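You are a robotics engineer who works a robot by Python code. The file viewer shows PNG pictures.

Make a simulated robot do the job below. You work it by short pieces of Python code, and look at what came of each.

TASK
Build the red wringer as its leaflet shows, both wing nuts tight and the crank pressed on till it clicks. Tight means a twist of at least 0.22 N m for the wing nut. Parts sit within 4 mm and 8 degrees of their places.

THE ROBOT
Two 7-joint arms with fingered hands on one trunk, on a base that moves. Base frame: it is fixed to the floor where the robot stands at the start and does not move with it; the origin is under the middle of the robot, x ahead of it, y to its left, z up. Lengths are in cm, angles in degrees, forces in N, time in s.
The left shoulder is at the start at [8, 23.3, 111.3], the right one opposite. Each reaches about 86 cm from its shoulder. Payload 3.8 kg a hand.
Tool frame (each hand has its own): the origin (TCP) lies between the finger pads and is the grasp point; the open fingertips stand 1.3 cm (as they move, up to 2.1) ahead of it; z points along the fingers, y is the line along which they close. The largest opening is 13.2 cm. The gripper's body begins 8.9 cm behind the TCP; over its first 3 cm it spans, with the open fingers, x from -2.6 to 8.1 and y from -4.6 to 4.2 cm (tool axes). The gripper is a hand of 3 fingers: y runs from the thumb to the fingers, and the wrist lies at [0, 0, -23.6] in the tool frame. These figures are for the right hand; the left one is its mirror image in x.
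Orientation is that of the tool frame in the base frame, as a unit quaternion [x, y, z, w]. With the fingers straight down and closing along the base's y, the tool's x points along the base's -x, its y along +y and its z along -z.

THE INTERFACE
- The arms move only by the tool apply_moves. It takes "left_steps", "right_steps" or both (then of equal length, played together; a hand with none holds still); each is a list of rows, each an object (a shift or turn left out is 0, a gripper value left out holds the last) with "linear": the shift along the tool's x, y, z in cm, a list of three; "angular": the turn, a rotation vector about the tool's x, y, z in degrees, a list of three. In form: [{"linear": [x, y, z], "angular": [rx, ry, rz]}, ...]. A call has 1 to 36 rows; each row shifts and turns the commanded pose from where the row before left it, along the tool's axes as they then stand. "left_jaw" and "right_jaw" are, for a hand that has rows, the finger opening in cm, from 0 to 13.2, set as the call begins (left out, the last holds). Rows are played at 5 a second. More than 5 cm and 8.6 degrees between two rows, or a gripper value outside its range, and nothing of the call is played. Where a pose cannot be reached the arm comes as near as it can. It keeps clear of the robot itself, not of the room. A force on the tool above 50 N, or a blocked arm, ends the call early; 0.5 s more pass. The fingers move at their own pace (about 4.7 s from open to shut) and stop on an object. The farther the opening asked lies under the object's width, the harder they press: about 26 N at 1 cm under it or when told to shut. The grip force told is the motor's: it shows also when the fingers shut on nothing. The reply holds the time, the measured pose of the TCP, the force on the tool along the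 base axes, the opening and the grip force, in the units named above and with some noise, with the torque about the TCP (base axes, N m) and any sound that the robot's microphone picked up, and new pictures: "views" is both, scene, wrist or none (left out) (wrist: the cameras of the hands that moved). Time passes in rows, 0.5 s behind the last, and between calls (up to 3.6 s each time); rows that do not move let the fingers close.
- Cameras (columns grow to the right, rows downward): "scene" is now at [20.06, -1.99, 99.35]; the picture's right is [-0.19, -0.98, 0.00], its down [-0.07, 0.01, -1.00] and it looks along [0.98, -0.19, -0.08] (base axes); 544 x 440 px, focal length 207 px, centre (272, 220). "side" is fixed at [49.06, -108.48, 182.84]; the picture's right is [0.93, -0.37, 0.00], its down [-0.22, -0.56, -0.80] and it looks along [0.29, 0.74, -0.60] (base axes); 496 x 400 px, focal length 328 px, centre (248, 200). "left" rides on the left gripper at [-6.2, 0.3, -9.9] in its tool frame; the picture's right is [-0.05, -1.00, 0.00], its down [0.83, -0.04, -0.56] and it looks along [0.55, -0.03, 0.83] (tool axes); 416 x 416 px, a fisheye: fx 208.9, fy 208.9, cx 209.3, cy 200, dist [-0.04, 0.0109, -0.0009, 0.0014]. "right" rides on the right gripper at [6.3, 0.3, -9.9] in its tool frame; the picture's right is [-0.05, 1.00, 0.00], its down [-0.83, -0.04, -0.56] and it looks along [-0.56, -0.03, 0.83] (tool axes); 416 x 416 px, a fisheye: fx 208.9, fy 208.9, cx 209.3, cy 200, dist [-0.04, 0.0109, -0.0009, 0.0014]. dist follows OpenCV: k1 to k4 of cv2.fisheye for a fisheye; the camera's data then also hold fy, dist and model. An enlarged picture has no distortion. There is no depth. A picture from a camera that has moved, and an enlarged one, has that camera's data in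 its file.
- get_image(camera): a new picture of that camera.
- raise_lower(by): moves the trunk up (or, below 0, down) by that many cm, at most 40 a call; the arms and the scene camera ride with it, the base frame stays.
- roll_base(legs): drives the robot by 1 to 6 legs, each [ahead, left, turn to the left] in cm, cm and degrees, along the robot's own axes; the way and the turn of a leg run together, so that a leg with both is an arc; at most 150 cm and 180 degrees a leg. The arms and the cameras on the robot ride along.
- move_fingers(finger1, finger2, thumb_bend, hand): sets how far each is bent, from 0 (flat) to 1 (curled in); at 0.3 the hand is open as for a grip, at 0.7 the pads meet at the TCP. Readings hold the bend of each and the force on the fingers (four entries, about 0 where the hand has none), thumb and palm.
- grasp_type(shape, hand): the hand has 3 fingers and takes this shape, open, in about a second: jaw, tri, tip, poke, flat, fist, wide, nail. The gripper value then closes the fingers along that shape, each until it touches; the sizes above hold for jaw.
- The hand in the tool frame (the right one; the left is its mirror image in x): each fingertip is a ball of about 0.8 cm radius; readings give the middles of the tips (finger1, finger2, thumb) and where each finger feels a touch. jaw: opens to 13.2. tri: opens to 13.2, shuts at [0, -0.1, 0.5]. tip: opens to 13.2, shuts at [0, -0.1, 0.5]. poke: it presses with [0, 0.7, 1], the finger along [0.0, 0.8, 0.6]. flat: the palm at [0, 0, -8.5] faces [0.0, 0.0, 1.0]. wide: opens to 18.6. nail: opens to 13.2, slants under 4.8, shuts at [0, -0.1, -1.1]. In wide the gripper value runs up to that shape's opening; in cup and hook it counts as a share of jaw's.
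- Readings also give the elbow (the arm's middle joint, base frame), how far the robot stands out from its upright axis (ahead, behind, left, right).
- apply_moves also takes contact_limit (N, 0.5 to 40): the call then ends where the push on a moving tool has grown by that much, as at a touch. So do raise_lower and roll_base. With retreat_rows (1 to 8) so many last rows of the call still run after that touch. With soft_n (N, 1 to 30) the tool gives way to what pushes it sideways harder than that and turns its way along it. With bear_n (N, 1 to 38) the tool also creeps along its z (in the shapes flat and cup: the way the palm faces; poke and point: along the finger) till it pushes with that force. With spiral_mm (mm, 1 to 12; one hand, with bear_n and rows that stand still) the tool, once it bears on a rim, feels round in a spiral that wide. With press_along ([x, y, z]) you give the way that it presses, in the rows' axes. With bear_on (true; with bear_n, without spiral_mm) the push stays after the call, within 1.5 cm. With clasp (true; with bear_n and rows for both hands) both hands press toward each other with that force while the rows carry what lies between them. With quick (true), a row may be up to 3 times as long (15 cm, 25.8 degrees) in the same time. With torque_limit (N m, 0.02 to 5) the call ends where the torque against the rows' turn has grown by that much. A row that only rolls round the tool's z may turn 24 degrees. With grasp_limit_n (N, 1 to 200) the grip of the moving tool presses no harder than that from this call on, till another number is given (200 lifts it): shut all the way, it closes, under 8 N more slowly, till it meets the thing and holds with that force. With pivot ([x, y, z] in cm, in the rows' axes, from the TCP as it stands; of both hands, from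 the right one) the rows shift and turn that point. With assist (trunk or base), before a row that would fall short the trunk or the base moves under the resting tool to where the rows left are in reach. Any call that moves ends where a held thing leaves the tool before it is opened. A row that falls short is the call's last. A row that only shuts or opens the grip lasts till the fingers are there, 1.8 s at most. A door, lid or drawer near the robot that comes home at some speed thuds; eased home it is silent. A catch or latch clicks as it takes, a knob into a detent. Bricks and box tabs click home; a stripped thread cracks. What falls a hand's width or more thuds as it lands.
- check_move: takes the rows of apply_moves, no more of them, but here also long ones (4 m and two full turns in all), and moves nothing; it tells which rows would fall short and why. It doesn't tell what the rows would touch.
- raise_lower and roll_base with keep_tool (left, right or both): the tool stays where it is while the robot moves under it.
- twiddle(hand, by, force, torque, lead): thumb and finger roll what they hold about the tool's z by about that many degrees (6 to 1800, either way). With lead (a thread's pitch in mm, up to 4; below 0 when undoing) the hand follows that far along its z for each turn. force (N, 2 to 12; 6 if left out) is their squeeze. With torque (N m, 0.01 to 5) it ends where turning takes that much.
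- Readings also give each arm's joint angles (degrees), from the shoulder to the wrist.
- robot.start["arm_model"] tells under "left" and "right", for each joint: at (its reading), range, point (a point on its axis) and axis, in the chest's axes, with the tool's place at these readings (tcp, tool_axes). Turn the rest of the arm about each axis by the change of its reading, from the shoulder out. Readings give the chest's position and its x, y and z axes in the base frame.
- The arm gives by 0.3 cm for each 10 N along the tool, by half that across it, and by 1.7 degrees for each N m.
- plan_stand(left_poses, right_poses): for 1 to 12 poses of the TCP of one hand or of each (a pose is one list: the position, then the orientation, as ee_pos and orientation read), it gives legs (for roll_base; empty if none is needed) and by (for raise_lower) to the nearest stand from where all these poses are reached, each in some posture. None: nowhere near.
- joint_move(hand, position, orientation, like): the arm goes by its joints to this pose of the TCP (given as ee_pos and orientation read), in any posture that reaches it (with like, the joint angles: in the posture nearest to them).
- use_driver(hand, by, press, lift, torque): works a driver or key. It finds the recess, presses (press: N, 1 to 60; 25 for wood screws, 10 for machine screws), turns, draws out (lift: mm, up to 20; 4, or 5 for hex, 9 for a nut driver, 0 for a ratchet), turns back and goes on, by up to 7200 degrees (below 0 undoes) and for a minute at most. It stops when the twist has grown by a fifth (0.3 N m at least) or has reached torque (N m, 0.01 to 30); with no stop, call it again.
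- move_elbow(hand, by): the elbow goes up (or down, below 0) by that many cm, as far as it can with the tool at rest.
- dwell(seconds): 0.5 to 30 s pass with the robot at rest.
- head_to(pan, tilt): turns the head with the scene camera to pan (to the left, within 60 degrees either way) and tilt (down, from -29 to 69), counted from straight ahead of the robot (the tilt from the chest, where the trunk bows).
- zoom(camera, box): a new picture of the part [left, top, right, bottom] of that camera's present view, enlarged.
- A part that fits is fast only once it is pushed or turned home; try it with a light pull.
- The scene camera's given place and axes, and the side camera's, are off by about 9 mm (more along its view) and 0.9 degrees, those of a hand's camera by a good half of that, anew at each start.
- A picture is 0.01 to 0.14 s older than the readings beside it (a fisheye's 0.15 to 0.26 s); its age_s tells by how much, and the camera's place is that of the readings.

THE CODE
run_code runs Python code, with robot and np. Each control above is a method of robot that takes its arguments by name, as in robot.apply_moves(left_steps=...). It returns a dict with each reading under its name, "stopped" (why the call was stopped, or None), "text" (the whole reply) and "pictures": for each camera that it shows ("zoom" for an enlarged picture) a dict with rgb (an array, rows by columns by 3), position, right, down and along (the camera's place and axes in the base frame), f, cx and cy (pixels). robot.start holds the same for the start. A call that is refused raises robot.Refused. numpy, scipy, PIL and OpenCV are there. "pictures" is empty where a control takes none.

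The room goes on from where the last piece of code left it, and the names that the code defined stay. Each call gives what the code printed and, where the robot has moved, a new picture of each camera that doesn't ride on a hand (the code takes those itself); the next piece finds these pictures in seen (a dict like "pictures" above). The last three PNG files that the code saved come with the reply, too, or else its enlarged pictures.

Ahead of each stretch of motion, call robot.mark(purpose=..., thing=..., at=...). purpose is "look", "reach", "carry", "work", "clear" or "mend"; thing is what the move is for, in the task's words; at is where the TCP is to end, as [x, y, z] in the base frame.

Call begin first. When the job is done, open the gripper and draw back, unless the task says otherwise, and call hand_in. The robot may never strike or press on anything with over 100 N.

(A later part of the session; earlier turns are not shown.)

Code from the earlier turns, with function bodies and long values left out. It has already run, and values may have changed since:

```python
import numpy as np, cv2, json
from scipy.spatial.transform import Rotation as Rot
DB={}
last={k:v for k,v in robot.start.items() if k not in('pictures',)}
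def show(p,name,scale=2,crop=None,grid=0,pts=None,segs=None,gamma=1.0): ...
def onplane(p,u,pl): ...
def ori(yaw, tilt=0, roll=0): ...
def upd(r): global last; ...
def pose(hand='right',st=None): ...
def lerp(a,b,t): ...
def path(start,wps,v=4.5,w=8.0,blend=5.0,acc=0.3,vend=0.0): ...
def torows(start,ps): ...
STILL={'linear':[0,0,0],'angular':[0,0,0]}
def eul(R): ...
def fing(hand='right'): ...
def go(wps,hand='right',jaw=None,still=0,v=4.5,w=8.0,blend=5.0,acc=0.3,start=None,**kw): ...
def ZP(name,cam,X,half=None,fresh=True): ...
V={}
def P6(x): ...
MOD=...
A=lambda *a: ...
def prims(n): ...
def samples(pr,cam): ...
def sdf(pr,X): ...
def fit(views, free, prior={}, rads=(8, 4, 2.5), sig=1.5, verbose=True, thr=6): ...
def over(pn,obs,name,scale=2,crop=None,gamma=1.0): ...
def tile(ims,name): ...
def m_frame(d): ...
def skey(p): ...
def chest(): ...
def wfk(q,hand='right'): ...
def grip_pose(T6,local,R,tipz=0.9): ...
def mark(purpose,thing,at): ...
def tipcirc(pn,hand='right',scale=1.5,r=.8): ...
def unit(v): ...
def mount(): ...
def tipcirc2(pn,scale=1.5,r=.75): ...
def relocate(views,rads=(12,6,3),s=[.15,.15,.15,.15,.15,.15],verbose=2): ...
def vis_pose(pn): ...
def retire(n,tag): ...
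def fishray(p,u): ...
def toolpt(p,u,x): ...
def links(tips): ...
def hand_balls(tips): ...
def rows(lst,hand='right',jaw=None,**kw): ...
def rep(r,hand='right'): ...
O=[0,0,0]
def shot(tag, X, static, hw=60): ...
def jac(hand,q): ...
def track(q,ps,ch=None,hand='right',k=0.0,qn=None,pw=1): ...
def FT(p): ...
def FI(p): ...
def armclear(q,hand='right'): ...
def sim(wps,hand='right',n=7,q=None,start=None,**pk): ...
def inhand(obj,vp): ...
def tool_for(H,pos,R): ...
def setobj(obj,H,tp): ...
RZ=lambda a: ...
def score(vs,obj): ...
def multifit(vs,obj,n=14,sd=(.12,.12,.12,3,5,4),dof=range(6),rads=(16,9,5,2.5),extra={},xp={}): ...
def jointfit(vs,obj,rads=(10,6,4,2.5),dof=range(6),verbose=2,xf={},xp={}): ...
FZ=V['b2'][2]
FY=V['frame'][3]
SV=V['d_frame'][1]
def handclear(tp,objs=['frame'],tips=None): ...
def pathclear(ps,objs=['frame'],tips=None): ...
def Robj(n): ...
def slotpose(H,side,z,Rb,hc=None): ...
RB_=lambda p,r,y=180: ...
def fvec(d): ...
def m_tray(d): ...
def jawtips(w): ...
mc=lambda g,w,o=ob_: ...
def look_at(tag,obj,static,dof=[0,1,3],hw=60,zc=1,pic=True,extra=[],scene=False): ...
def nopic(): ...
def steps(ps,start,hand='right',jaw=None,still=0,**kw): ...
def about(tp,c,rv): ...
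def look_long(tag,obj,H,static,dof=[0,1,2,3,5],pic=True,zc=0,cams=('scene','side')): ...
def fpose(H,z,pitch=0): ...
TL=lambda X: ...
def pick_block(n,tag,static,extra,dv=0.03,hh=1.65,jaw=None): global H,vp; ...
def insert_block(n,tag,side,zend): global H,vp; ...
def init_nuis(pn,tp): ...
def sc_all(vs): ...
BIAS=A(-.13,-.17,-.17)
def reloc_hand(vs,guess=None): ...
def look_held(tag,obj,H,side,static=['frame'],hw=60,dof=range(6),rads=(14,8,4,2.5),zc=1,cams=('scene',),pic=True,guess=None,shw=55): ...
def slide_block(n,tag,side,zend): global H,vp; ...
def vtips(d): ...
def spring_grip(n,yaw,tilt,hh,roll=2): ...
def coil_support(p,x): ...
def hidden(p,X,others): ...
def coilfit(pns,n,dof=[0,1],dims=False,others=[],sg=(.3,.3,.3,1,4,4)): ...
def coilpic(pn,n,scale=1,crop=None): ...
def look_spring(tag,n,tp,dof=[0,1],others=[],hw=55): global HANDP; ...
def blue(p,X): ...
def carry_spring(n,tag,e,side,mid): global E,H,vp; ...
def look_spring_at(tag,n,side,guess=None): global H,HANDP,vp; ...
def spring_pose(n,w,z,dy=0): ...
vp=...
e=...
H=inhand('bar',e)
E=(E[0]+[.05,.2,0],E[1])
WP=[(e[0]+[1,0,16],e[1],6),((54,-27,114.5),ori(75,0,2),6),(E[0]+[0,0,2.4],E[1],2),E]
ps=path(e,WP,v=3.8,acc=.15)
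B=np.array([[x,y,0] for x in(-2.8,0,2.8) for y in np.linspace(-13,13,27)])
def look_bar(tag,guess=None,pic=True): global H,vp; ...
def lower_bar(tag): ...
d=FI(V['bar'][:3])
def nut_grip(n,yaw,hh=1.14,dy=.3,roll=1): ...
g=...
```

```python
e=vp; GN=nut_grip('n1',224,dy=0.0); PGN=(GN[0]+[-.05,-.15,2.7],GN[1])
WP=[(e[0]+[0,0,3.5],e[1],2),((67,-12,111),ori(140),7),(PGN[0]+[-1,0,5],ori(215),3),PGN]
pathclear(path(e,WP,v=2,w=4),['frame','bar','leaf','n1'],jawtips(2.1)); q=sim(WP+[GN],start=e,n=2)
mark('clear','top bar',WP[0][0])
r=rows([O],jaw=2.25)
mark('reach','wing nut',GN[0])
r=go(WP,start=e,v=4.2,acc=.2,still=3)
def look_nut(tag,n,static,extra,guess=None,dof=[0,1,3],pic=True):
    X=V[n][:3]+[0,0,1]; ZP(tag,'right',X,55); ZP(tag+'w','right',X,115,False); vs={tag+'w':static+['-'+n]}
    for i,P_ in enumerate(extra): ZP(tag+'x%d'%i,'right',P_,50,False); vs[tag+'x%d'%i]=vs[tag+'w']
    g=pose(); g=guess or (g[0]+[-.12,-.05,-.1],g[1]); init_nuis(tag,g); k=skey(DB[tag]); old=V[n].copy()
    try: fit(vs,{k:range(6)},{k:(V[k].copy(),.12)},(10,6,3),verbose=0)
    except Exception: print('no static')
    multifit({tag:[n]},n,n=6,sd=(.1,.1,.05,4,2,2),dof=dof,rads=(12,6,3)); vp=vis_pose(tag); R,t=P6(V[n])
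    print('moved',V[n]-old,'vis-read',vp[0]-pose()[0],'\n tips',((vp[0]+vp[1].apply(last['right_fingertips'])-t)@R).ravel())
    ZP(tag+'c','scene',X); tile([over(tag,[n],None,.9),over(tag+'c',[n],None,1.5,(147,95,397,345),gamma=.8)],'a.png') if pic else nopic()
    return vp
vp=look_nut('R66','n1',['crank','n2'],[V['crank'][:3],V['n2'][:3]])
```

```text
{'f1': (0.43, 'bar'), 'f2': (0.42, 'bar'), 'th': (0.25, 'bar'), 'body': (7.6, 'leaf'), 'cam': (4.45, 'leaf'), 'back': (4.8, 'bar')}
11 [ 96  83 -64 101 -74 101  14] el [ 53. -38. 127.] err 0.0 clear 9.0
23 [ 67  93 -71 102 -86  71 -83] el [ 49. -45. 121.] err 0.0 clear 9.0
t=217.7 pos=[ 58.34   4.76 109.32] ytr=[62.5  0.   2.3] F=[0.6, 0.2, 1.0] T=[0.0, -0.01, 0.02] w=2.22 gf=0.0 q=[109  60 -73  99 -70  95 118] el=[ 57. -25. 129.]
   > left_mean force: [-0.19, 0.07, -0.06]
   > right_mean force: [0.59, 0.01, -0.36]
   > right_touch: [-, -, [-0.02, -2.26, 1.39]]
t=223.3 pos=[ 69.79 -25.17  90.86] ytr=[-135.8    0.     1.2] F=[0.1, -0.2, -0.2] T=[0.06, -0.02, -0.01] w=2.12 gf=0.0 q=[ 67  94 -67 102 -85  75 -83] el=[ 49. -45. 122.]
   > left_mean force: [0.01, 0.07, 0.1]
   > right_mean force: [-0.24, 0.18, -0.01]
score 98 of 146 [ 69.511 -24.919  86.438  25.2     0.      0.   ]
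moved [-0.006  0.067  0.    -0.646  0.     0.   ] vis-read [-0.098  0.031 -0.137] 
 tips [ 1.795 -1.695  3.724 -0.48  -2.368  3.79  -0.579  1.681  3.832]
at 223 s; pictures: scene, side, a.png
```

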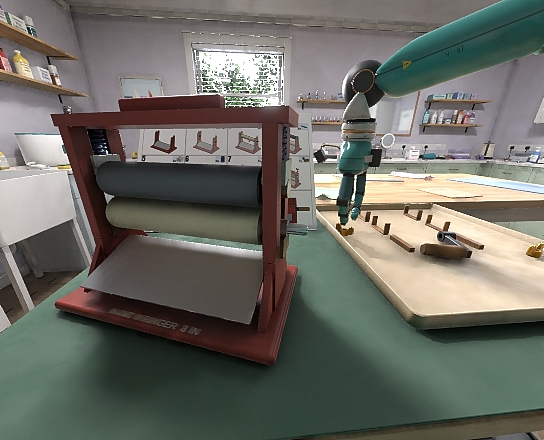

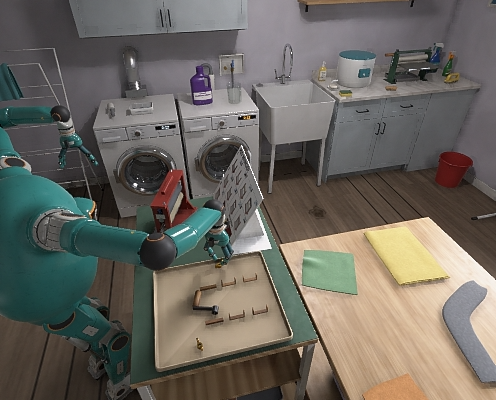

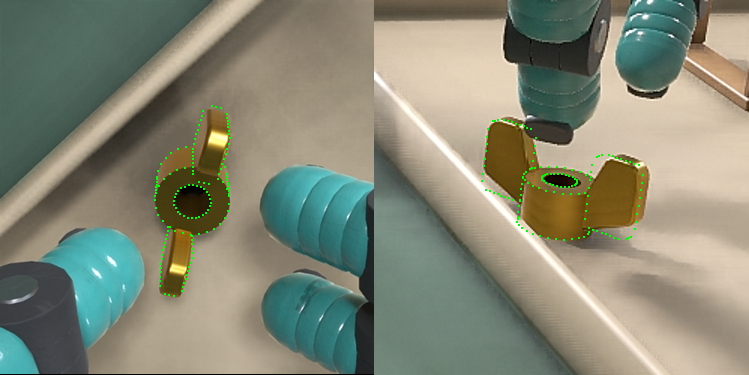

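```python
GN=nut_grip('n1',222,hh=1.05,dy=0.02)
r=go([(GN[0]+[0,0,1.8],GN[1],.4),GN],start=vp,v=.5,acc=.3,still=2,contact_limit=3); fing()
vp=look_nut('R67','n1',['crank','n2'],[V['crank'][:3],V['n2'][:3]])
```

```text
t=225.7 pos=[ 69.51 -24.95  88.22] ytr=[-137.8   -0.     1.2] F=[-0.1, -1.1, 0.4] T=[0.0, 0.02, 0.01] w=2.03 gf=0.1 q=[ 68  93 -72 102 -86  71 -81] el=[ 49. -45. 121.]
   > left_mean force: [-0.21, 0.28, -0.3]
   > right_mean force: [-0.11, -0.52, 0.28]
   > right_touch: [-, -, [0.73, -2.9, 0.02]]
   tips [[1.17, 1.89, 0.6], [-1.2, 1.79, 0.53], [0.02, -2.07, 0.41]] bend [0.63, 0.63, 0.64] ff [0.0, 0.1, 0.0, 0.1, 0.7, 0.1]
score 94 of 146 [ 69.514 -24.939  86.438  25.103   0.      0.   ]
moved [ 0.003 -0.02   0.    -0.097  0.     0.   ] vis-read [-0.007 -0.037 -0.099] 
 tips [ 1.649 -1.51   1.123 -0.645 -2.113  1.19  -0.619  1.937  1.229]
at 226 s; pictures: scene, side, a.png
```

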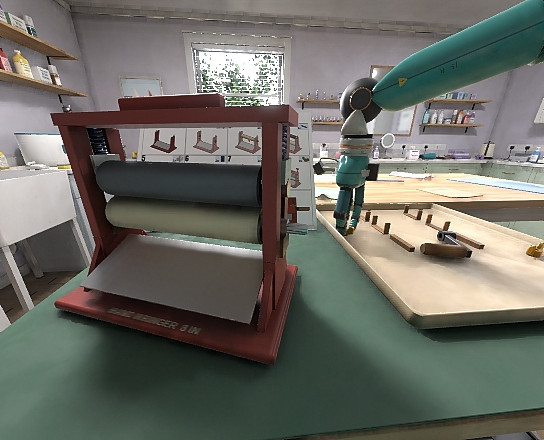

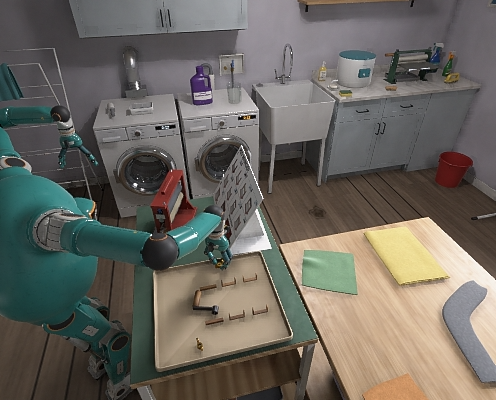

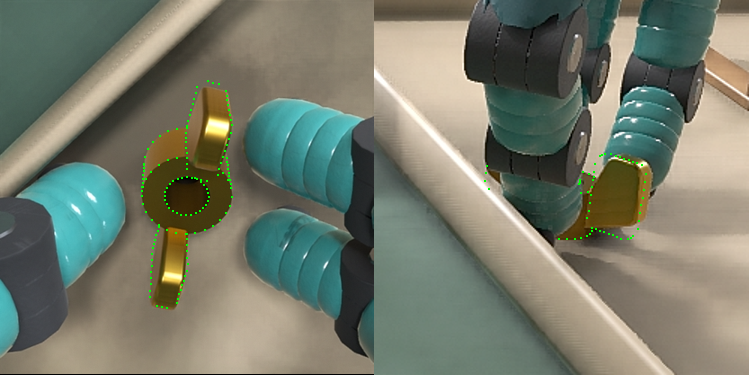

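```python
r=rows([[0,.1,.08,0,0,3],[0,.07,.1,0,0,3],O]); fing()
r=rows([O,O,O,O],jaw=0,grasp_limit_n=6); fing()
retire('n1','0'); V['n1'][3]+=9; V['n1'][:3]+=pose()[1].apply([0,.35,0])*[1,1,0]
vp=look_nut('R68','n1',['crank','n2'],[V['crank'][:3],V['n2'][:3]],dof=range(6))
```

```text
t=226.8 pos=[ 69.5  -25.03  88.06] ytr=[-144.1   -0.3    0.9] F=[0.5, -1.1, 0.7] T=[0.0, 0.01, 0.0] w=2.2 gf=0.0 q=[ 67  93 -71 102 -86  71 -75] el=[ 49. -45. 122.]
   > right_touch: [-, -, [0.54, -2.96, -0.18]]
   tips [[1.17, 1.89, 0.6], [-1.2, 1.79, 0.53], [0.02, -2.07, 0.41]] bend [0.63, 0.63, 0.63] ff [0.0, 0.1, 0.0, 0.0, 1.5, 0.0]
t=228.6 pos=[ 69.58 -24.75  88.12] ytr=[-144.1   -0.3    0.9] F=[-0.1, -0.3, 0.0] T=[-0.02, -0.01, 0.01] w=0.47 gf=5.1 q=[ 68  92 -71 102 -86  71 -75] el=[ 49. -45. 121.]
   > left_mean force: [0.12, -0.05, 0.11]
   > right_mean force: [-0.06, -0.24, 0.42]
   > right_touch: [[0.85, 0.72, 0.6], [-0.68, 0.47, 0.52], [0.23, -0.67, 0.54]]
   tips [[1.18, 1.2, 0.59], [-1.23, 0.88, 0.46], [-0.07, -1.4, 0.58]] bend [0.68, 0.69, 0.68] ff [4.4, 2.1, 0.0, 0.1, 5.8, 0.0]
score 78 of 121 [ 69.895 -24.879  86.749  28.638   0.767  -2.162]
moved [ 0.176  0.344  0.31  -5.466  0.767 -2.162] vis-read [ 0.089 -0.18  -0.047] 
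 tips [ 1.095 -1.013  0.738 -1.338 -1.006  0.818 -0.477  1.405  0.767]
at 229 s; pictures: scene, side, a.png
```

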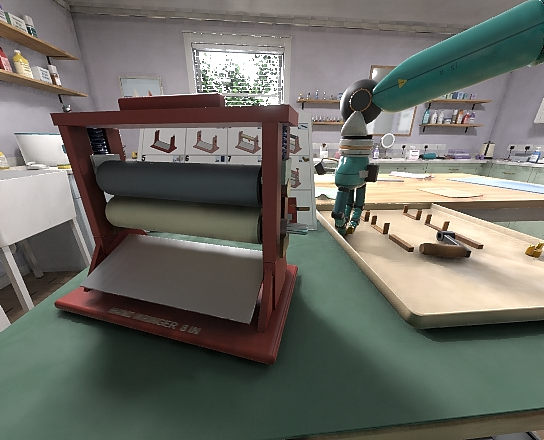

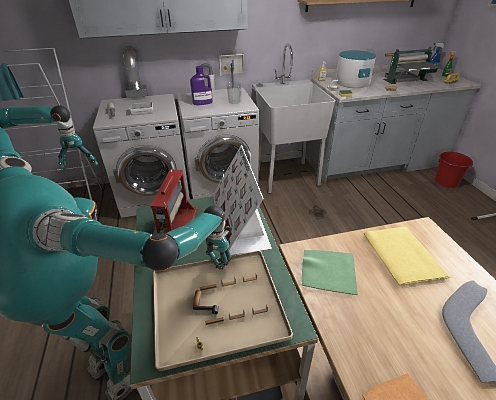

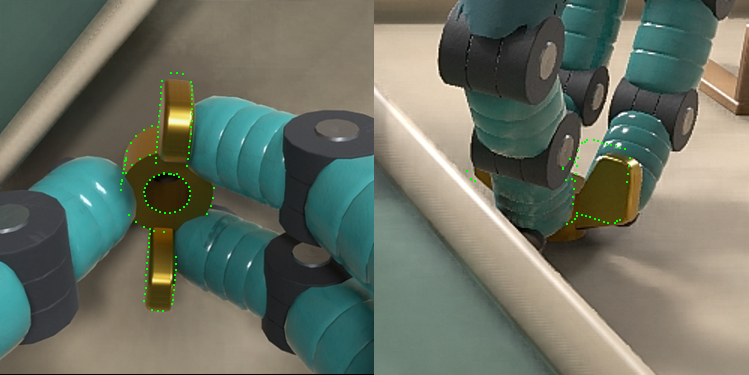

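```python
_samples0,_sdf0=samples,sdf
def samples(pr,cam):
    out=[_samples0([q for q in pr if q[0]!='rbox'],cam)]
    for q in pr:
        if q[0]=='rbox':
            c=np.array(q[1],float); R=q[4]; P_,T_,M_=_samples0([('box',[0,0,0],q[2],q[3],1)],R.T@(cam-c)); P_=P_@R.T+c; out.append((P_,T_@R.T,M_))
    return tuple(np.concatenate([o[i] for o in out]) for i in range(3))
def sdf(pr,X):
    d=_sdf0([q for q in pr if q[0]!='rbox'],X)
    for q in pr:
        if q[0]=='rbox': d=np.minimum(d,_sdf0([('box',[0,0,0],q[2],q[3],1)],(X-np.array(q[1]))@q[4]))
    return d
def m_nut(d): return [('cyl',[0,0,d[1]/2],2,d[0],d[1]/2,1),('ring',[0,0,d[1]],2,d[2])]+[('rbox',[s*d[4],0,d[5]],[d[6],d[3],d[7]],.15,Rot.from_euler('y',s*d[8]*10,degrees=True).as_matrix()) for s in(-1,1)]
MOD['n1']=MOD['n2']=(m_nut,'d_nut')
p=DB['R66c']; R,t=P6(V['n1@0']); pl=(t+R[:,1]*.25,R[:,1])
print([np.round((onplane(p,(147+(x-374)/1.5,95+y/1.5),pl)-t)@R,2)[[0,2]] for x,y in[(588,190),(606,162),(633,166),(637,195),(630,226),(586,228)]])
tile([show(DB['R66c'],None,4,(210,165,345,265),gamma=.7),show(DB['C1b'],None,5,(495,265,544,345),gamma=.7),show(ZP('tmp','scene',V['n2'][:3]+[0,0,1]),None,.9)],'a.png')
```

```text
[array([-0.89,  1.31]), array([-1.24,  2.15]), array([-1.92,  2.27]), array([-2.13,  1.61]), array([-2.07,  0.8 ]), array([-0.98,  0.36])]
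at 229 s; pictures: a.png
```

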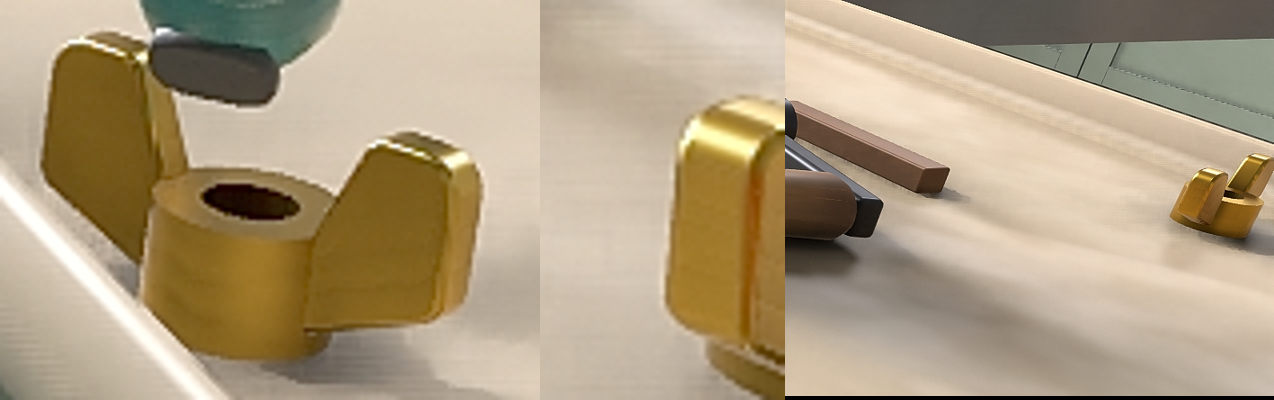

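```python
samples,sdf=_samples0,_sdf0
def m_nut(d): return [('cyl',[0,0,d[1]/2],2,d[0],d[1]/2,1),('ring',[0,0,d[1]],2,d[2])]+[('box',[s*1.65,0,1.52],[.82,d[3],1.46],.16,1) for s in(-1,1)]+[('box',[s*1.15,0,1.1],[.7,d[3]+.06,1.4],.0,0) for s in(-1,1)]
MOD['n1']=MOD['n2']=(m_nut,'d_nut')
def stud(side): return FT([-side*V['d_frame'][0],side*SV,0])
def nut_pose(n,side,z,toolyaw):
    y0=toolyaw-eul(H[1].inv())[0]; return tool_for(H,STUD[side]+[0,0,z],RZ(y0))
STUD={1:stud(1),-1:stud(-1)}
V['n1']=A(69.72,-24.99,FZ,28.6,0,0); vp=look_nut('R68','n1',['crank','n2'],[V['crank'][:3],V['n2'][:3]],dof=[0,1,3,4,5],pic=False)
V['n1'][4]=0; H=inhand('n1',vp); print(H[0])
def look_nut_at(tag,n,side,guess=None,pic=True,dof=range(6)):
    global H,vp
    static=['frame','bar']; setobj(n,H,guess or pose()); X=V[n][:3]+[0,0,.3]
    ZP(tag,'right',X,55); ZP(tag+'w','right',FT([0,side*SV,0]),115,False); ZP(tag+'o','right',FT([0,-side*4,1]),55,False); ZP(tag+'c','scene',X); ZP(tag+'s','side',X)
    hv={tag+k:static+['-'+n] for k in('','w','o')}; s0=reloc_hand(hv,guess); setobj(n,H,vis_pose(tag))
    relocate({tag+'c':static+['-'+n]},(6,3),.04,0)
    vs={tag:[n,'-frame','-bar'],tag+'c':[n,'-frame','-bar']}; multifit(vs,n,n=8,sd=(.07,.07,.1,2,2,2),dof=dof,rads=(9,5,2.5))
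    jointfit({**hv,**{k:[n]+static for k in vs}},n,(4,2.5),dof,verbose=0); vp=vis_pose(tag); H2=inhand(n,vp)
    print('scores',round(s0),[np.round(score({k:vs[k]},n)).astype(int) for k in vs],'nut-stud',V[n][:3]-STUD[side],V[n][3:],'\n vis-read',vp[0]-pose()[0],'H',H2[0],'dH',H2[0]-H[0],'axis in tool',np.degrees(H2[1].apply([0,0,-1])[:2])); H=H2
    tile([over(tag,[n]+static,None,.95),over(tag+'c',[n]+static,None,1.6,(147,95,397,342),gamma=.7),over(tag+'s',[n]+static,None,3.3,(198,140,298,260),gamma=.7)],'a.png') if pic else nopic()
def carry_nut(n,side,yaw,mid):
    global e
    mark('carry','wing nut',nut_pose(n,side,1.9,yaw)[0]); w0=last['right_grip_width']
    e=(vp[0]+[0,0,1.2],vp[1]); r=go([e],start=vp,v=.6,acc=.4); fing()
    if min(np.array(last['right_finger forces'])[[0,1,4]])<.8 or last['right_grip_width']<w0-.25: print('NOT OK'); return False
    E=nut_pose(n,side,2.7,yaw); E=(E[0]+[.05,.1,0],E[1])
    WP=[(e[0]+[0,0,7],e[1],3),mid,(E[0]+[0,0,3.5],E[1],2),E]
    pathclear(path(e,WP,v=2,w=4),['frame','leaf','bar']); q=sim(WP,start=e,n=1)
    if abs(q[6])>168: print('NOT OK'); return False
    r=go(WP,start=e,v=4.2,acc=.18,still=3); fing(); return True
if carry_nut('n1',1,325,((67,-14,114),ori(262),8)): look_nut_at('R69','n1',1)
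```

```text
score 53 of 82 [ 69.709 -24.934  86.437  27.916   1.317   0.415]
moved [-0.011  0.056  0.    -0.684  1.317  0.415] vis-read [ 0.078 -0.195 -0.054] 
 tips [ 1.267 -1.01   1.102 -1.167 -1.03   1.159 -0.335  1.388  1.007]
[ 0.039 -0.008  1.629]
t=229.7 pos=[ 69.62 -24.73  89.31] ytr=[-144.1   -0.3    0.9] F=[-0.3, -0.5, -0.1] T=[0.02, -0.03, -0.01] w=0.56 gf=6.1 q=[ 68  93 -71 102 -85  72 -75] el=[ 49. -45. 122.]
   > right_touch: [[0.92, 0.76, 0.56], [-0.71, 0.49, 0.51], [0.18, -0.76, 0.42]]
   tips [[1.18, 1.2, 0.59], [-1.23, 0.88, 0.46], [0.02, -1.36, 0.36]] bend [0.67, 0.7, 0.68] ff [4.9, 2.6, 0.1, 0.1, 6.5, 0.0]
{'f1': (1.57, 'frame'), 'f2': (1.58, 'frame'), 'th': (1.48, 'frame'), 'body': (7.51, 'leaf'), 'cam': (3.12, 'leaf'), 'back': (4.8, 'bar')}
18 [ 108   37  -62   70  -85  106 -151] el [ 56. -13. 126.] err 0.0 clear 9.0
t=234.5 pos=[ 62.13  15.9  111.06] ytr=[-35.3  -0.3   1.2] F=[0.5, -0.8, 0.2] T=[0.01, 0.01, 0.0] w=0.58 gf=5.9 q=[ 111   38  -70   70  -78  101 -151] el=[ 56. -13. 128.]
   > left_mean force: [-0.32, 0.15, 0.19]
   > right_mean force: [0.07, -0.29, -0.14]
   > right_touch: [[0.91, 0.71, 0.52], [-0.8, 0.53, 0.48], [0.22, -0.61, 0.41]]
   tips [[1.18, 1.2, 0.59], [-1.23, 0.88, 0.46], [0.02, -1.36, 0.36]] bend [0.68, 0.69, 0.68] ff [5.7, 2.3, 0.0, 0.0, 7.1, 0.0]
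score 75 of 145 [ 61.998  15.935 109.32  137.067  -1.622   0.921]
scores 430 [array([46, 78]), array([36, 68])] nut-stud [-0.112  0.11   2.637] [137.089  -1.644   0.917] 
 vis-read [-0.094 -0.058 -0.182] H [0.082 0.013 1.551] dH [ 0.043  0.02  -0.078] axis in tool [ 1.51 -1.93]
at 235 s; pictures: scene, side, a.png
```

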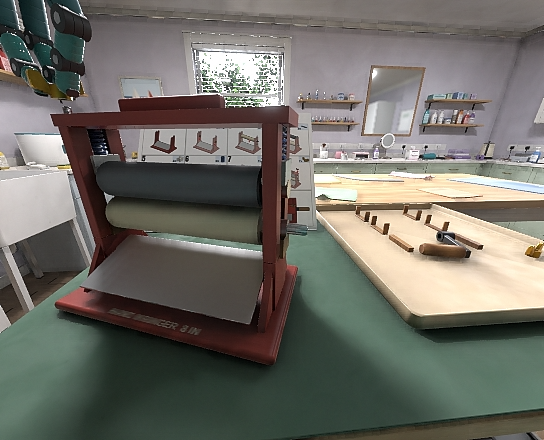

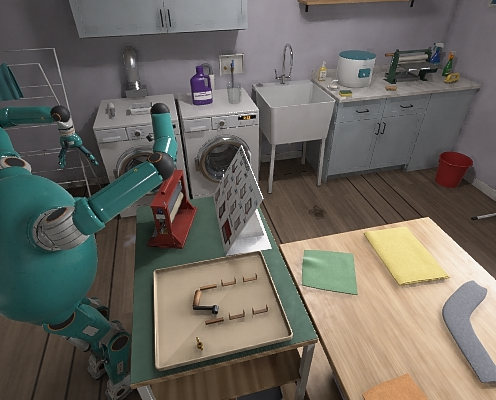

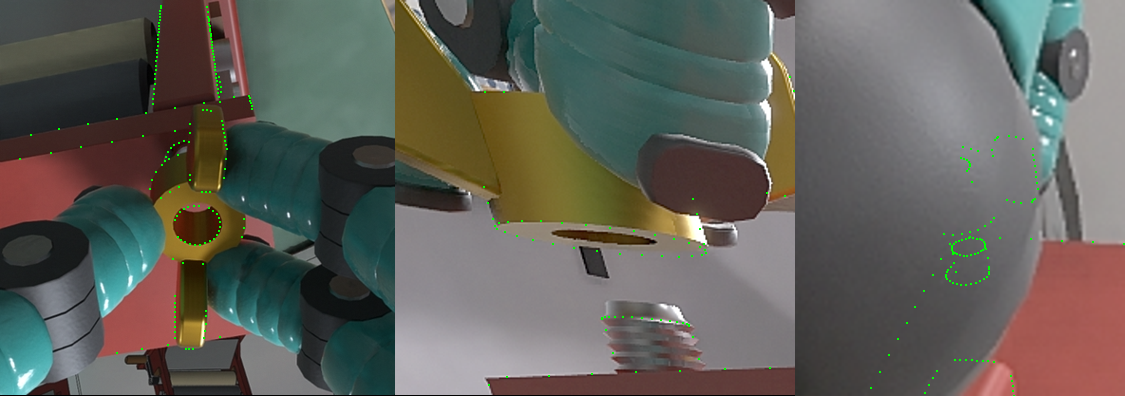

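```python
Rn=Rot.from_euler('ZYX',[V['n1'][3],V['n1'][4]*.3,V['n1'][5]*.3],degrees=True)
ps=[tool_for(H,STUD[1]+[0,0,z],Rn) for z in(2.45,2.25,2.1,2.0,1.9,1.8,1.7,1.6,1.5)]
z0=pose()[0][2]; r=steps(ps,vp,contact_limit=3,still=1); fing()
look_nut_at('R70','n1',1,tool_for(H,STUD[1]+[0,0,2.64+pose()[0][2]-z0],Rn))
```

```text
t=236.7 pos=[ 62.28  15.89 110.08] ytr=[-35.3   0.9   1.7] F=[-0.6, 0.3, 1.4] T=[0.03, 0.04, 0.0] w=0.58 gf=6.1 q=[ 111   39  -70   72  -80  100 -150] el=[ 56. -13. 128.]
   > right_touch: [[0.91, 0.7, 0.46], [-0.7, 0.54, 0.49], [0.17, -0.74, 0.41]]
   tips [[1.26, 1.11, 0.54], [-1.23, 0.88, 0.46], [0.02, -1.36, 0.36]] bend [0.68, 0.69, 0.68] ff [6.5, 2.3, 0.1, 0.0, 7.4, 0.0]
score 76 of 137 [ 62.106  15.815 108.384 137.045  -1.284   0.085]
scores 407 [array([34, 76]), array([40, 62])] nut-stud [-0.005 -0.013  1.694] [136.991  -1.289   0.019] 
 vis-read [-0.124 -0.193 -0.179] H [0.138 0.009 1.514] dH [ 0.056 -0.004 -0.037] axis in tool [ 2.293 -1.667]
at 237 s; pictures: scene, side, a.png
```

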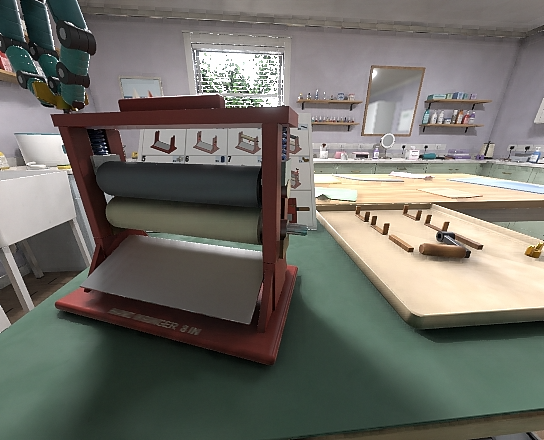

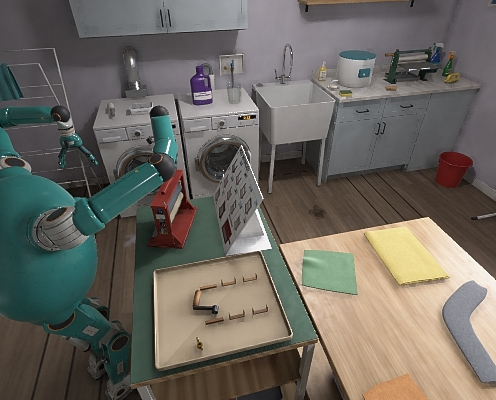

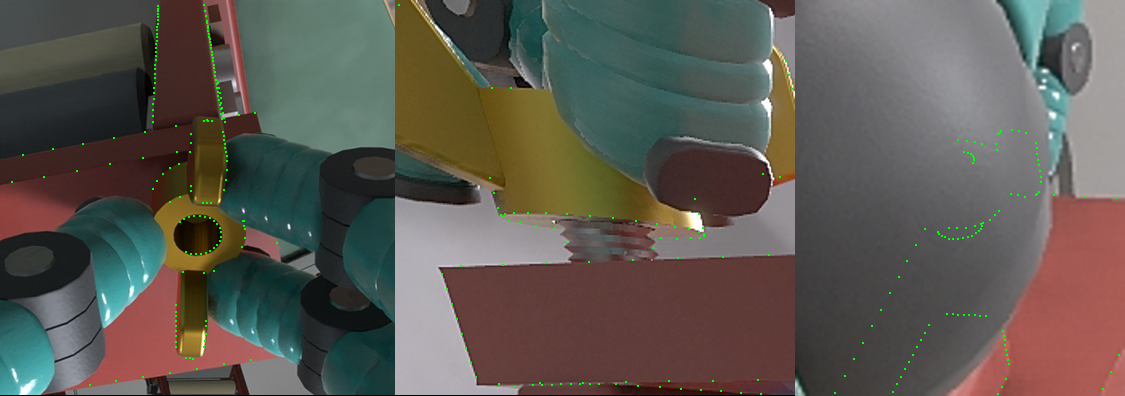

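```python
def turn_poses(tp,side,deg,step=8.3,extra=0):
    n=int(np.ceil(abs(deg)/step)); out=[]
    for a in np.linspace(0,deg,n+1)[1:]:
        p=about(tp,STUD[side],[0,0,-a]); out.append((p[0]-[0,0,a/360*.125+extra],p[1]))
    return out
ps=turn_poses(vp,1,298,extra=.05)
mark('work','wing nut',ps[-1][0])
r=steps(ps,vp,torque_limit=.15); fing()
g=min(ps,key=lambda p:(p[1].inv()*pose()[1]).magnitude())
look_nut_at('R71','n1',1,g)
```

```text
t=244.3 pos=[ 62.37  15.96 109.93] ytr=[27.1  0.8  1.9] F=[-1.5, -2.8, 0.7] T=[-0.01, 0.02, 0.05] w=0.53 gf=4.5 q=[126  40 -99  71 -57  84 140] el=[ 53. -13. 134.]
   > right_touch: [[0.74, 0.83, 0.63], [-0.81, 0.39, 0.5], [0.25, -0.7, 0.5]]
   tips [[1.18, 1.15, 0.63], [-1.2, 0.87, 0.65], [0.01, -1.41, 0.36]] bend [0.68, 0.69, 0.68] ff [5.5, 1.7, 0.1, 0.0, 6.8, 0.0]
score 71 of 130 [  62.127   15.834  107.916 -158.347   -0.081    0.174]
scores 135 [array([57, 84]), array([18, 44])] nut-stud [-0.024 -0.012  1.215] [-158.292   -0.127    0.003] 
 vis-read [-0.114 -0.106 -0.618] H [ 0.2   -0.004  1.403] dH [ 0.062 -0.013 -0.111] axis in tool [ 1.018 -1.754]
at 244 s; pictures: scene, side, a.png
```

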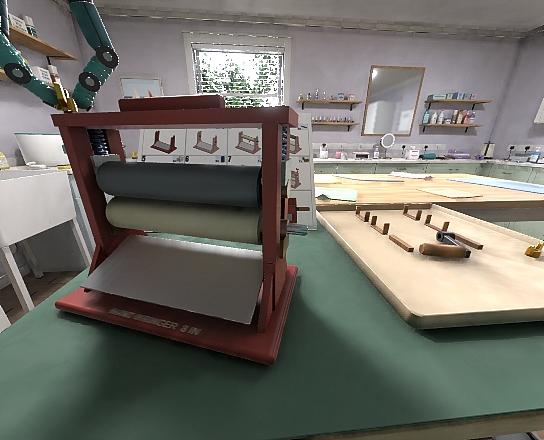

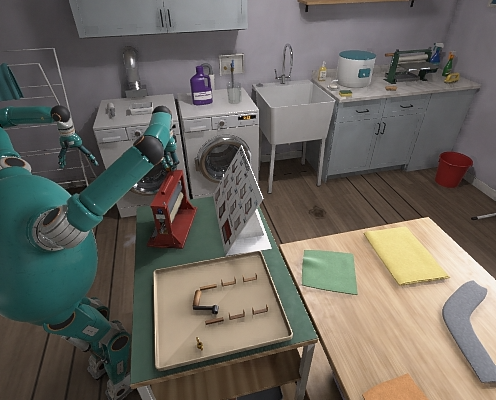

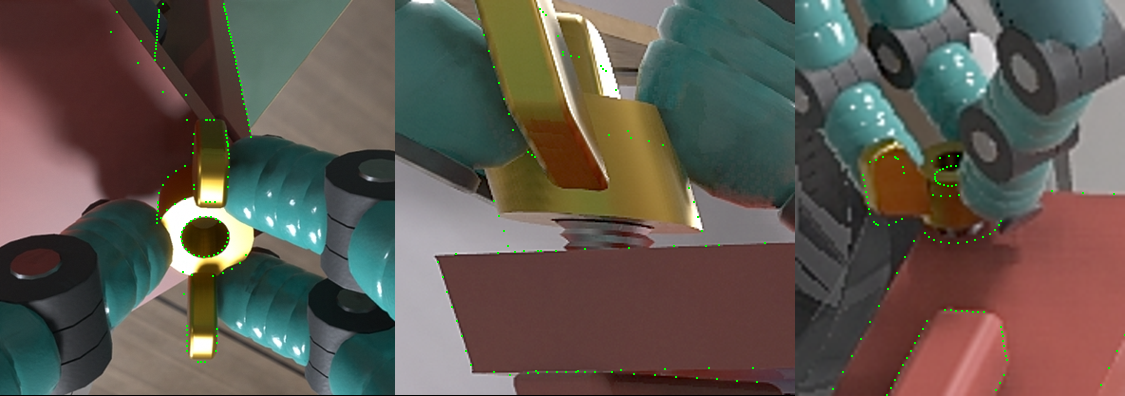

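```python
def nut_z(tag,n,side,yaw=None,z=None):
    V[n]=A(*STUD[side][:2],V[n][2] if z is None else STUD[side][2]+z,V[n][3] if yaw is None else yaw,0,0)
    ZP(tag,'scene',STUD[side]+[0,0,2]); relocate({tag:['frame','bar','-'+n]},(8,5,3),.05,0)
    multifit({tag:[n,'-bar']},n,n=8,sd=(0,0,.12,5,0,0),dof=[2,3],rads=(9,5,2.5)); print('nut z',round(V[n][2]-STUD[side][2],3),'yaw',round(V[n][3],1))
nut_z('C71','n1',1,19,1.57)
r=steps([(g[0]+[-.02,-.04,d],g[1]) for d in(.1,.2,.3)],g,still=2); fing()
nut_z('C72','n1',1); over('C72',['n1','bar'],'a.png',1.3,(122,60,422,340),gamma=.7)
```

```text
score 46 of 65 [ 62.103  15.821 108.297  22.982   0.      0.   ]
nut z 1.605 yaw 23.0
t=245.4 pos=[ 62.36  15.78 110.08] ytr=[27.3  1.1  2. ] F=[0.0, -1.5, -3.2] T=[0.0, -0.01, 0.03] w=0.52 gf=6.2 q=[126  40 -99  71 -57  84 140] el=[ 53. -14. 134.]
   > left_mean force: [0.17, 0.24, -0.18]
   > right_mean force: [-0.23, -0.84, -4.14]
   > right_touch: [[0.79, 0.74, 0.6], [-0.87, 0.37, 0.58], [0.22, -0.64, 0.48]]
   tips [[1.18, 1.15, 0.63], [-1.18, 0.93, 0.5], [0.01, -1.26, 0.36]] bend [0.68, 0.69, 0.68] ff [5.3, 2.4, 0.0, 0.0, 5.9, 0.0]
score 47 of 65 [ 62.103  15.821 108.3    21.471   0.      0.   ]
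nut z 1.608 yaw 21.5
at 245 s; pictures: scene, side, a.png
```

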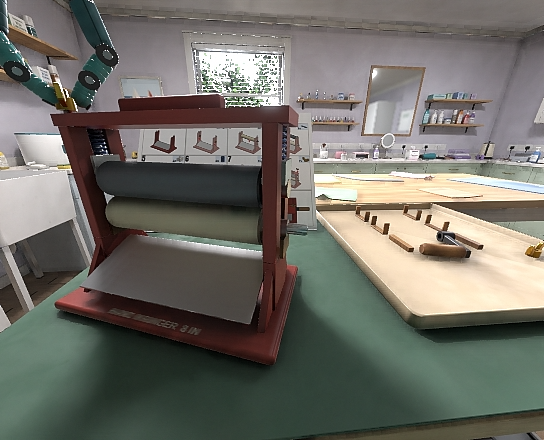

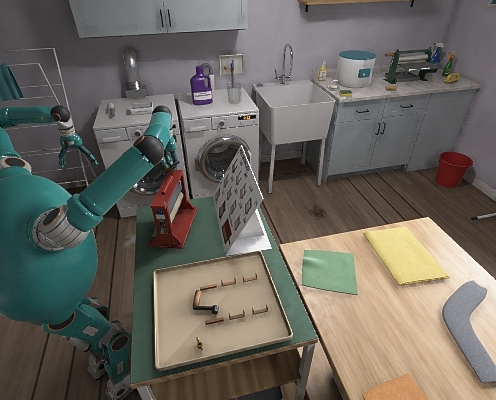

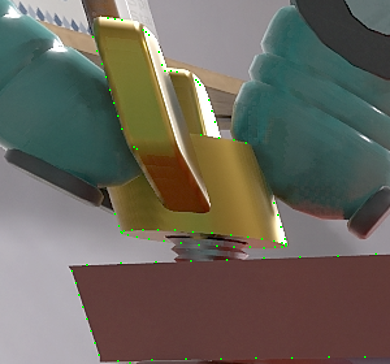

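```python
def hand_here(tag,side,n,guess=None):
    ZP(tag,'right',STUD[side]+[0,0,2],55); ZP(tag+'w','right',FT([0,side*SV,0]),115,False); ZP(tag+'o','right',FT([0,-side*4,1]),55,False)
    s0=reloc_hand({tag+k:['frame','bar',n] for k in('','w','o')},guess); p=vis_pose(tag); print('hand score',round(s0),'vis-read',p[0]-pose()[0]); return p
def thumb_pose(side,ang,z,yaw,rho=2.2,ty=-3.22):
    R=ori(yaw); a=np.radians(ang); return STUD[side]+[rho*np.cos(a),rho*np.sin(a),z]-R.apply([0,ty,.38]),R
vp=hand_here('R73',1,'n1'); HY=eul(vp[1])[0]; NZ=1.6
p0=thumb_pose(1,HY-90,NZ+1.55,HY)
mark('work','wing nut',p0[0])
ps=[lerp(vp,p0,t) for t in(0,0.02,.1,.25,.42,.6,.8,1)]+[thumb_pose(1,HY-90-a,NZ+1.55,HY) for a in np.arange(13,235,13)]; ANG=HY-90-234
r=steps(ps,vp,jaw=4.6,contact_limit=8); fing()
nut_z('C74','n1',1,ANG-28,1.55); tile([over('C74',['n1','bar'],None,1.3,(122,60,422,340),gamma=.7),show(ZP('tmp','right',STUD[1]+[0,0,2.5],70),None,.9)],'a.png'); print(ANG)
```

```text
hand score 400 vis-read [-0.114  0.022 -0.191]
t=252.9 pos=[ 61.74  20.72 110.45] ytr=[27.1  0.2  0.3] F=[-1.1, 1.0, 1.7] T=[-0.07, 0.0, -0.01] w=4.48 gf=0.1 q=[126  29 -98  56 -56  89 137] el=[ 51.  -7. 133.]
   > right_touch: [-, -, [0.03, -4.29, -0.05]]
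   tips [[1.19, 3.14, 0.54], [-1.22, 3.1, 0.49], [-0.02, -3.15, 0.4]] bend [0.56, 0.56, 0.57] ff [0.1, 0.0, 0.1, 0.0, 2.7, 0.1]
score 56 of 82 [  62.103   15.821  108.236 -335.395    0.       0.   ]
nut z 1.544 yaw -335.4
-296.85213830653265
at 253 s; pictures: scene, side, a.png
```

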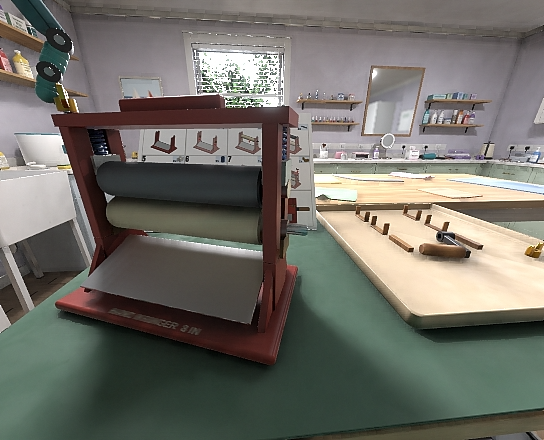

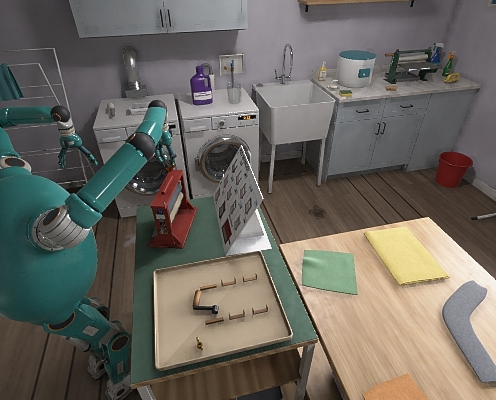

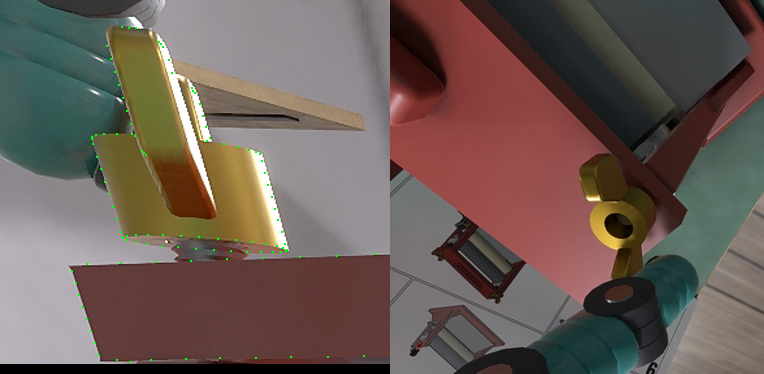

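```python
def spin(side,ang0,deg,z0,yaw0,yaw1,start,step=22,**kw):
    n=int(np.ceil(deg/step)); ps=[thumb_pose(side,ang0-deg*t,z0-deg*t/360*.125,yaw0+(yaw1-yaw0)*t) for t in np.linspace(0,1,n+1)[1:]]
    pathclear(ps,['bar']); r=steps(ps,start,**kw); return r,ps
r,ps=spin(1,ANG,780,NZ+1.55,HY,120,ps[-1]); fing(); ANG-=780; HY=120; NZ-=.27
nut_z('C75','n1',1,ANG-30,1.275)
if V['n1'][2]-STUD[1][2]<1.31:
    r,ps=spin(1,ANG,300,NZ+1.55,HY,HY,ps[-1],step=11,contact_limit=5); fing()
    a=pose()[0]+BIAS+pose()[1].apply(last['right_fingertips'][2])-STUD[1]; a=np.degrees(np.arctan2(a[1],a[0])); print('thumb at',a)
    nut_z('C76','n1',1,a-30,1.22)
tile([over('C76' if 'C76' in DB else 'C75',['n1','bar'],None,1.3,(122,60,422,340),gamma=.7),show(ZP('tmp','right',STUD[1]+[0,0,2.5],70),None,.9)],'a.png')
```

```text
{'f1': 0.71, 'f2': 1.5, 'th': 0.85, 'body': 9.0, 'cam': 9.0, 'back': 4.8}
t=260.9 pos=[ 61.78  14.58 110.03] ytr=[120.    0.1  -0.1] F=[3.6, 2.6, 0.4] T=[0.01, -0.02, 0.0] w=4.88 gf=0.0 q=[120  42 -87  74 -66  91  52] el=[ 55. -15. 132.]
   > right_touch: [-, -, [-0.05, -2.88, 0.49]]
   tips [[1.19, 3.14, 0.54], [-1.22, 3.1, 0.49], [-0.03, -3.58, 0.55]] bend [0.56, 0.56, 0.54] ff [0.0, 0.0, 0.1, 0.0, 3.1, 0.0]
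score 25 of 54 [   62.103    15.821   107.972 -1103.136     0.        0.   ]
nut z 1.28 yaw -1103.1
{'f1': 0.6, 'f2': 1.28, 'th': 0.64, 'body': 9.0, 'cam': 9.0, 'back': 4.8}
t=266.3 pos=[ 57.98  16.16 110.23] ytr=[120.    0.2  -0. ] F=[-3.8, -1.8, 1.1] T=[0.05, -0.09, 0.02] w=4.55 gf=0.1 q=[121  40 -86  78 -65  90  58] el=[ 54. -14. 132.]
   > right_touch: [-, -, [0.48, -4.07, 0.19]]
   > stopped in row 24 (right hand): the force on the tool changed by as much as was asked; the commanded pose now lies on the row's line, as far along as the tool got
   tips [[1.19, 3.14, 0.54], [-1.22, 3.1, 0.49], [0.05, -3.25, 0.45]] bend [0.56, 0.56, 0.56] ff [0.0, 0.0, 0.1, 0.0, 3.5, 0.1]
thumb at 128.89730005150696
score 31 of 47 [ 62.103  15.821 107.9   100.589   0.      0.   ]
nut z 1.208 yaw 100.6
at 266 s; pictures: scene, side, a.png
```

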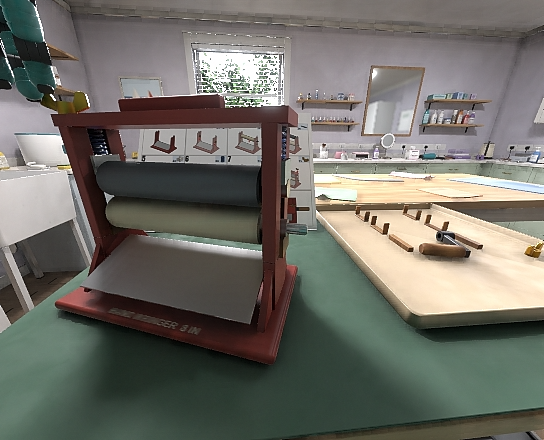

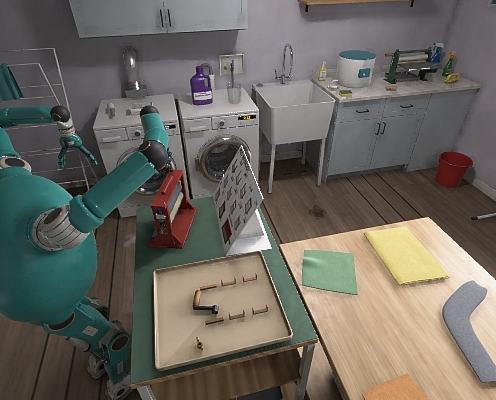

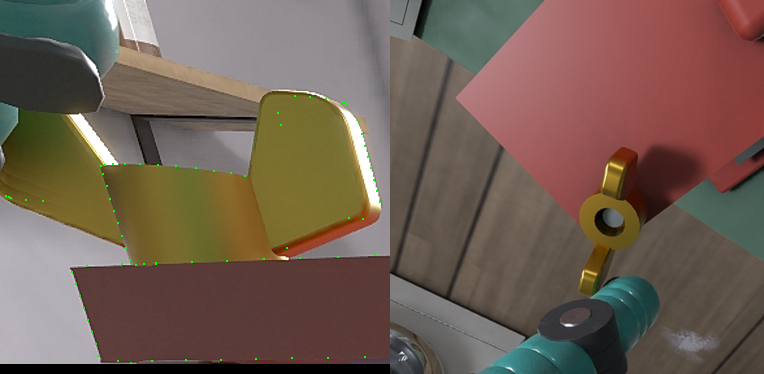

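```python
def regrip(n,side,tag,yaw):
    global vp
    vp=hand_here(tag,side,n); fit({tag:[n]},{n:[3]},verbose=0); y=V[n][3]+180*round((yaw-V[n][3])/180); y0=eul(vp[1])[0]%360
    G_=nut_grip(n,y,hh=1.04,dy=.2,roll=.5); up=G_[0]+[0,0,2.6]
    ps=path(vp,[(vp[0]+[0,0,1.9],vp[1],.8),(up,ori(min(y,y0+30),0,.5))],v=1.2,acc=.5,vend=.3)
    rem=y-min(y,y0+30); rs=torows(vp,ps); cur_=ps[-1]
    if rem>0:
        k=int(np.ceil(rem/20)); rs+=[{'linear':[0,0,0],'angular':[0,0,float(-rem/k)]}]*k; cur_=(cur_[0],cur_[1]*RZ(-rem))
    mark('reach','wing nut',G_[0]); g2=(G_[0]+[0,0,1.45],G_[1])
    r=upd(robot.apply_moves(right_steps=rs+torows(cur_,path(cur_,[g2],v=.6,acc=.5))+[STILL]*2,right_jaw=2.2)); rep(r)
    vp=hand_here(tag+'b',side,n,g2)
    r=go([(G_[0]+[0,0,1.0],G_[1],.3),G_],start=vp,v=.4,acc=.5,contact_limit=3,still=1)
    vp=hand_here(tag+'c',side,n,G_); R,t=P6(V[n]); print('tips',((vp[0]+vp[1].apply(last['right_fingertips'])-t)@R).ravel()); over(tag+'c',[n,'bar'],'a.png',.9)
regrip('n1',1,'R77',280)
```

```text
hand score 255 vis-read [-0.103 -0.134 -0.136]
t=269.9 pos=[ 62.12  15.86 110.92] ytr=[-84.    0.3   0.3] F=[0.7, -0.5, -0.2] T=[-0.03, 0.01, -0.02] w=2.17 gf=0.1 q=[ 114   38  -74   68  -76  100 -104] el=[ 55. -12. 128.]
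   > left_mean force: [-0.11, 0.2, -0.01]
   > right_mean force: [0.52, -0.41, -0.15]
hand score 676 vis-read [ 0.064 -0.013 -0.156]
t=271.3 pos=[ 61.86  15.97 109.57] ytr=[-84.   -0.3   0.5] F=[0.2, 0.9, -0.1] T=[0.01, -0.02, 0.03] w=2.17 gf=0.0 q=[ 112   38  -74   71  -77   98 -102] el=[ 56. -13. 128.]
hand score 713 vis-read [ 0.083 -0.188 -0.126]
tips [ 1.194 -1.694  1.121 -1.266 -1.696  1.082  0.027  2.15   1.08 ]
at 271 s; pictures: scene, side, a.png
```

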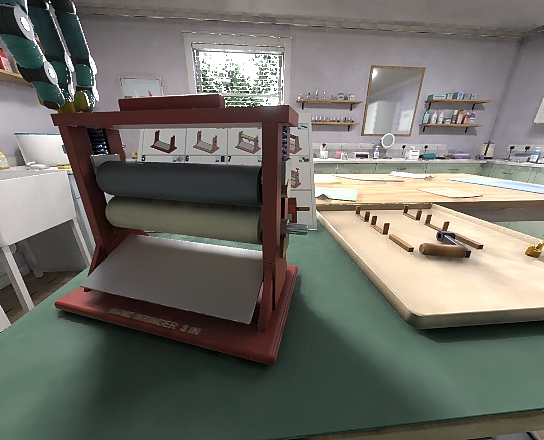

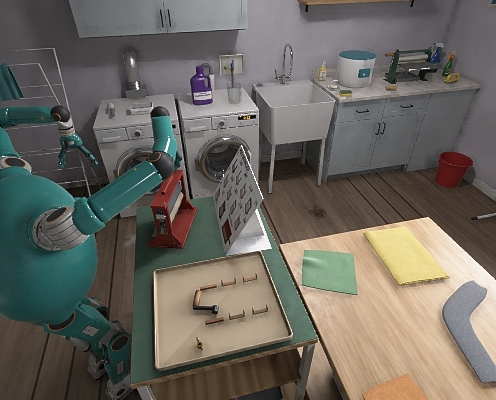

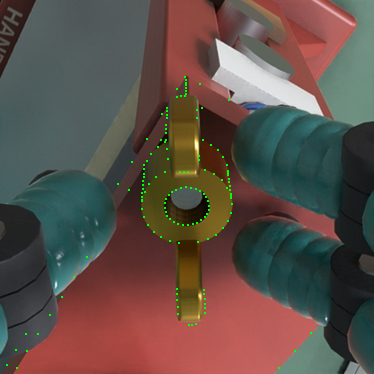

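```python
def tighten(n,side,tag,deg=108,lim=.3,step=3):
    global vp
    ps=turn_poses(vp,side,deg,step); mark('work','wing nut',ps[-1][0])
    r=steps(ps,vp,torque_limit=lim,contact_limit=12); fing()
    r=rows([O,O]); g=min(ps,key=lambda p:(p[1].inv()*pose()[1]).magnitude())
    y0=V[n][3]; V[n][3]+=(eul(g[1])[0]-eul(vp[1])[0]+180)%360-180+8
    vp=hand_here(tag,side,'-'+n,g); multifit({tag:[n]},n,n=8,sd=(0,0,0,8,0,0),dof=[3]); print('nut turned',round(y0-V[n][3],1)); over(tag,[n,'bar'],'a.png',.9)
e=(vp[0]-[0,0,.07],vp[1]); r=steps([e],vp); r=rows([O,O,O],jaw=0,grasp_limit_n=24); fing(); vp=e
tighten('n1',1,'R78')
```

```text
t=271.6 pos=[ 61.86  15.96 109.57] ytr=[-84.   -0.3   0.5] F=[-0.4, -0.3, 0.2] T=[-0.02, -0.01, 0.03] w=2.17 gf=0.0 q=[ 112   38  -74   71  -77   98 -102] el=[ 56. -13. 128.]
t=273.2 pos=[ 61.94  15.92 109.59] ytr=[-84.   -0.2   0.4] F=[-1.1, -0.5, -1.1] T=[-0.01, 0.02, 0.01] w=0.92 gf=23.9 q=[ 112   38  -74   71  -77   98 -102] el=[ 56. -13. 128.]
   > left_mean force: [0.04, -0.03, -0.21]
   > right_mean force: [0.22, -0.02, 0.15]
   > right_touch: [[0.99, 0.6, 0.55], [-0.91, 0.59, 0.49], [0.01, -0.56, 0.37]]
   tips [[1.27, 1.12, 0.47], [-1.17, 0.97, 0.55], [0.0, -1.19, 0.28]] bend [0.69, 0.69, 0.67] ff [11.9, 11.0, 0.0, 0.0, 21.3, 0.0]
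t=278.8 pos=[ 62.23  16.24 109.89] ytr=[-133.2   -0.8   -0.1] F=[1.4, -0.5, 0.3] T=[0.12, 0.13, 0.18] w=0.38 gf=23.7 q=[114  38 -76  70 -75  97 -54] el=[ 55. -13. 129.]
   > right_touch: [[0.95, -0.03, 0.4], [-1.26, 0.87, 0.68], [-0.03, -0.66, 0.99]]
   > stopped in row 18 (right hand): the torque grew by the amount asked; the commanded pose is now the measured one
   tips [[1.23, 0.45, 0.36], [-1.21, 1.38, 0.76], [-0.02, -0.58, 0.16]] bend [0.72, 0.66, 0.69] ff [9.6, 12.8, 0.0, 0.0, 34.6, 0.1]
t=279.3 pos=[ 62.23  16.25 109.89] ytr=[-133.3   -0.9   -0.3] F=[1.9, -0.6, 0.8] T=[0.13, 0.17, 0.19] w=0.38 gf=24.4 q=[114  38 -76  70 -75  97 -54] el=[ 55. -13. 129.]
   > left_mean force: [-0.32, -0.36, 0.29]
   > right_mean force: [1.68, -0.25, 0.93]
   > right_touch: [[0.92, 0.02, 0.35], [-1.28, 0.85, 0.7], [-0.11, -0.62, 1.11]]
hand score 285 vis-read [-0.002 -0.263 -0.09 ]
score 18 of 34 [ 62.103  15.821 107.9    70.114   0.      0.   ]
nut turned 25.8
at 279 s; pictures: scene, side, a.png
```

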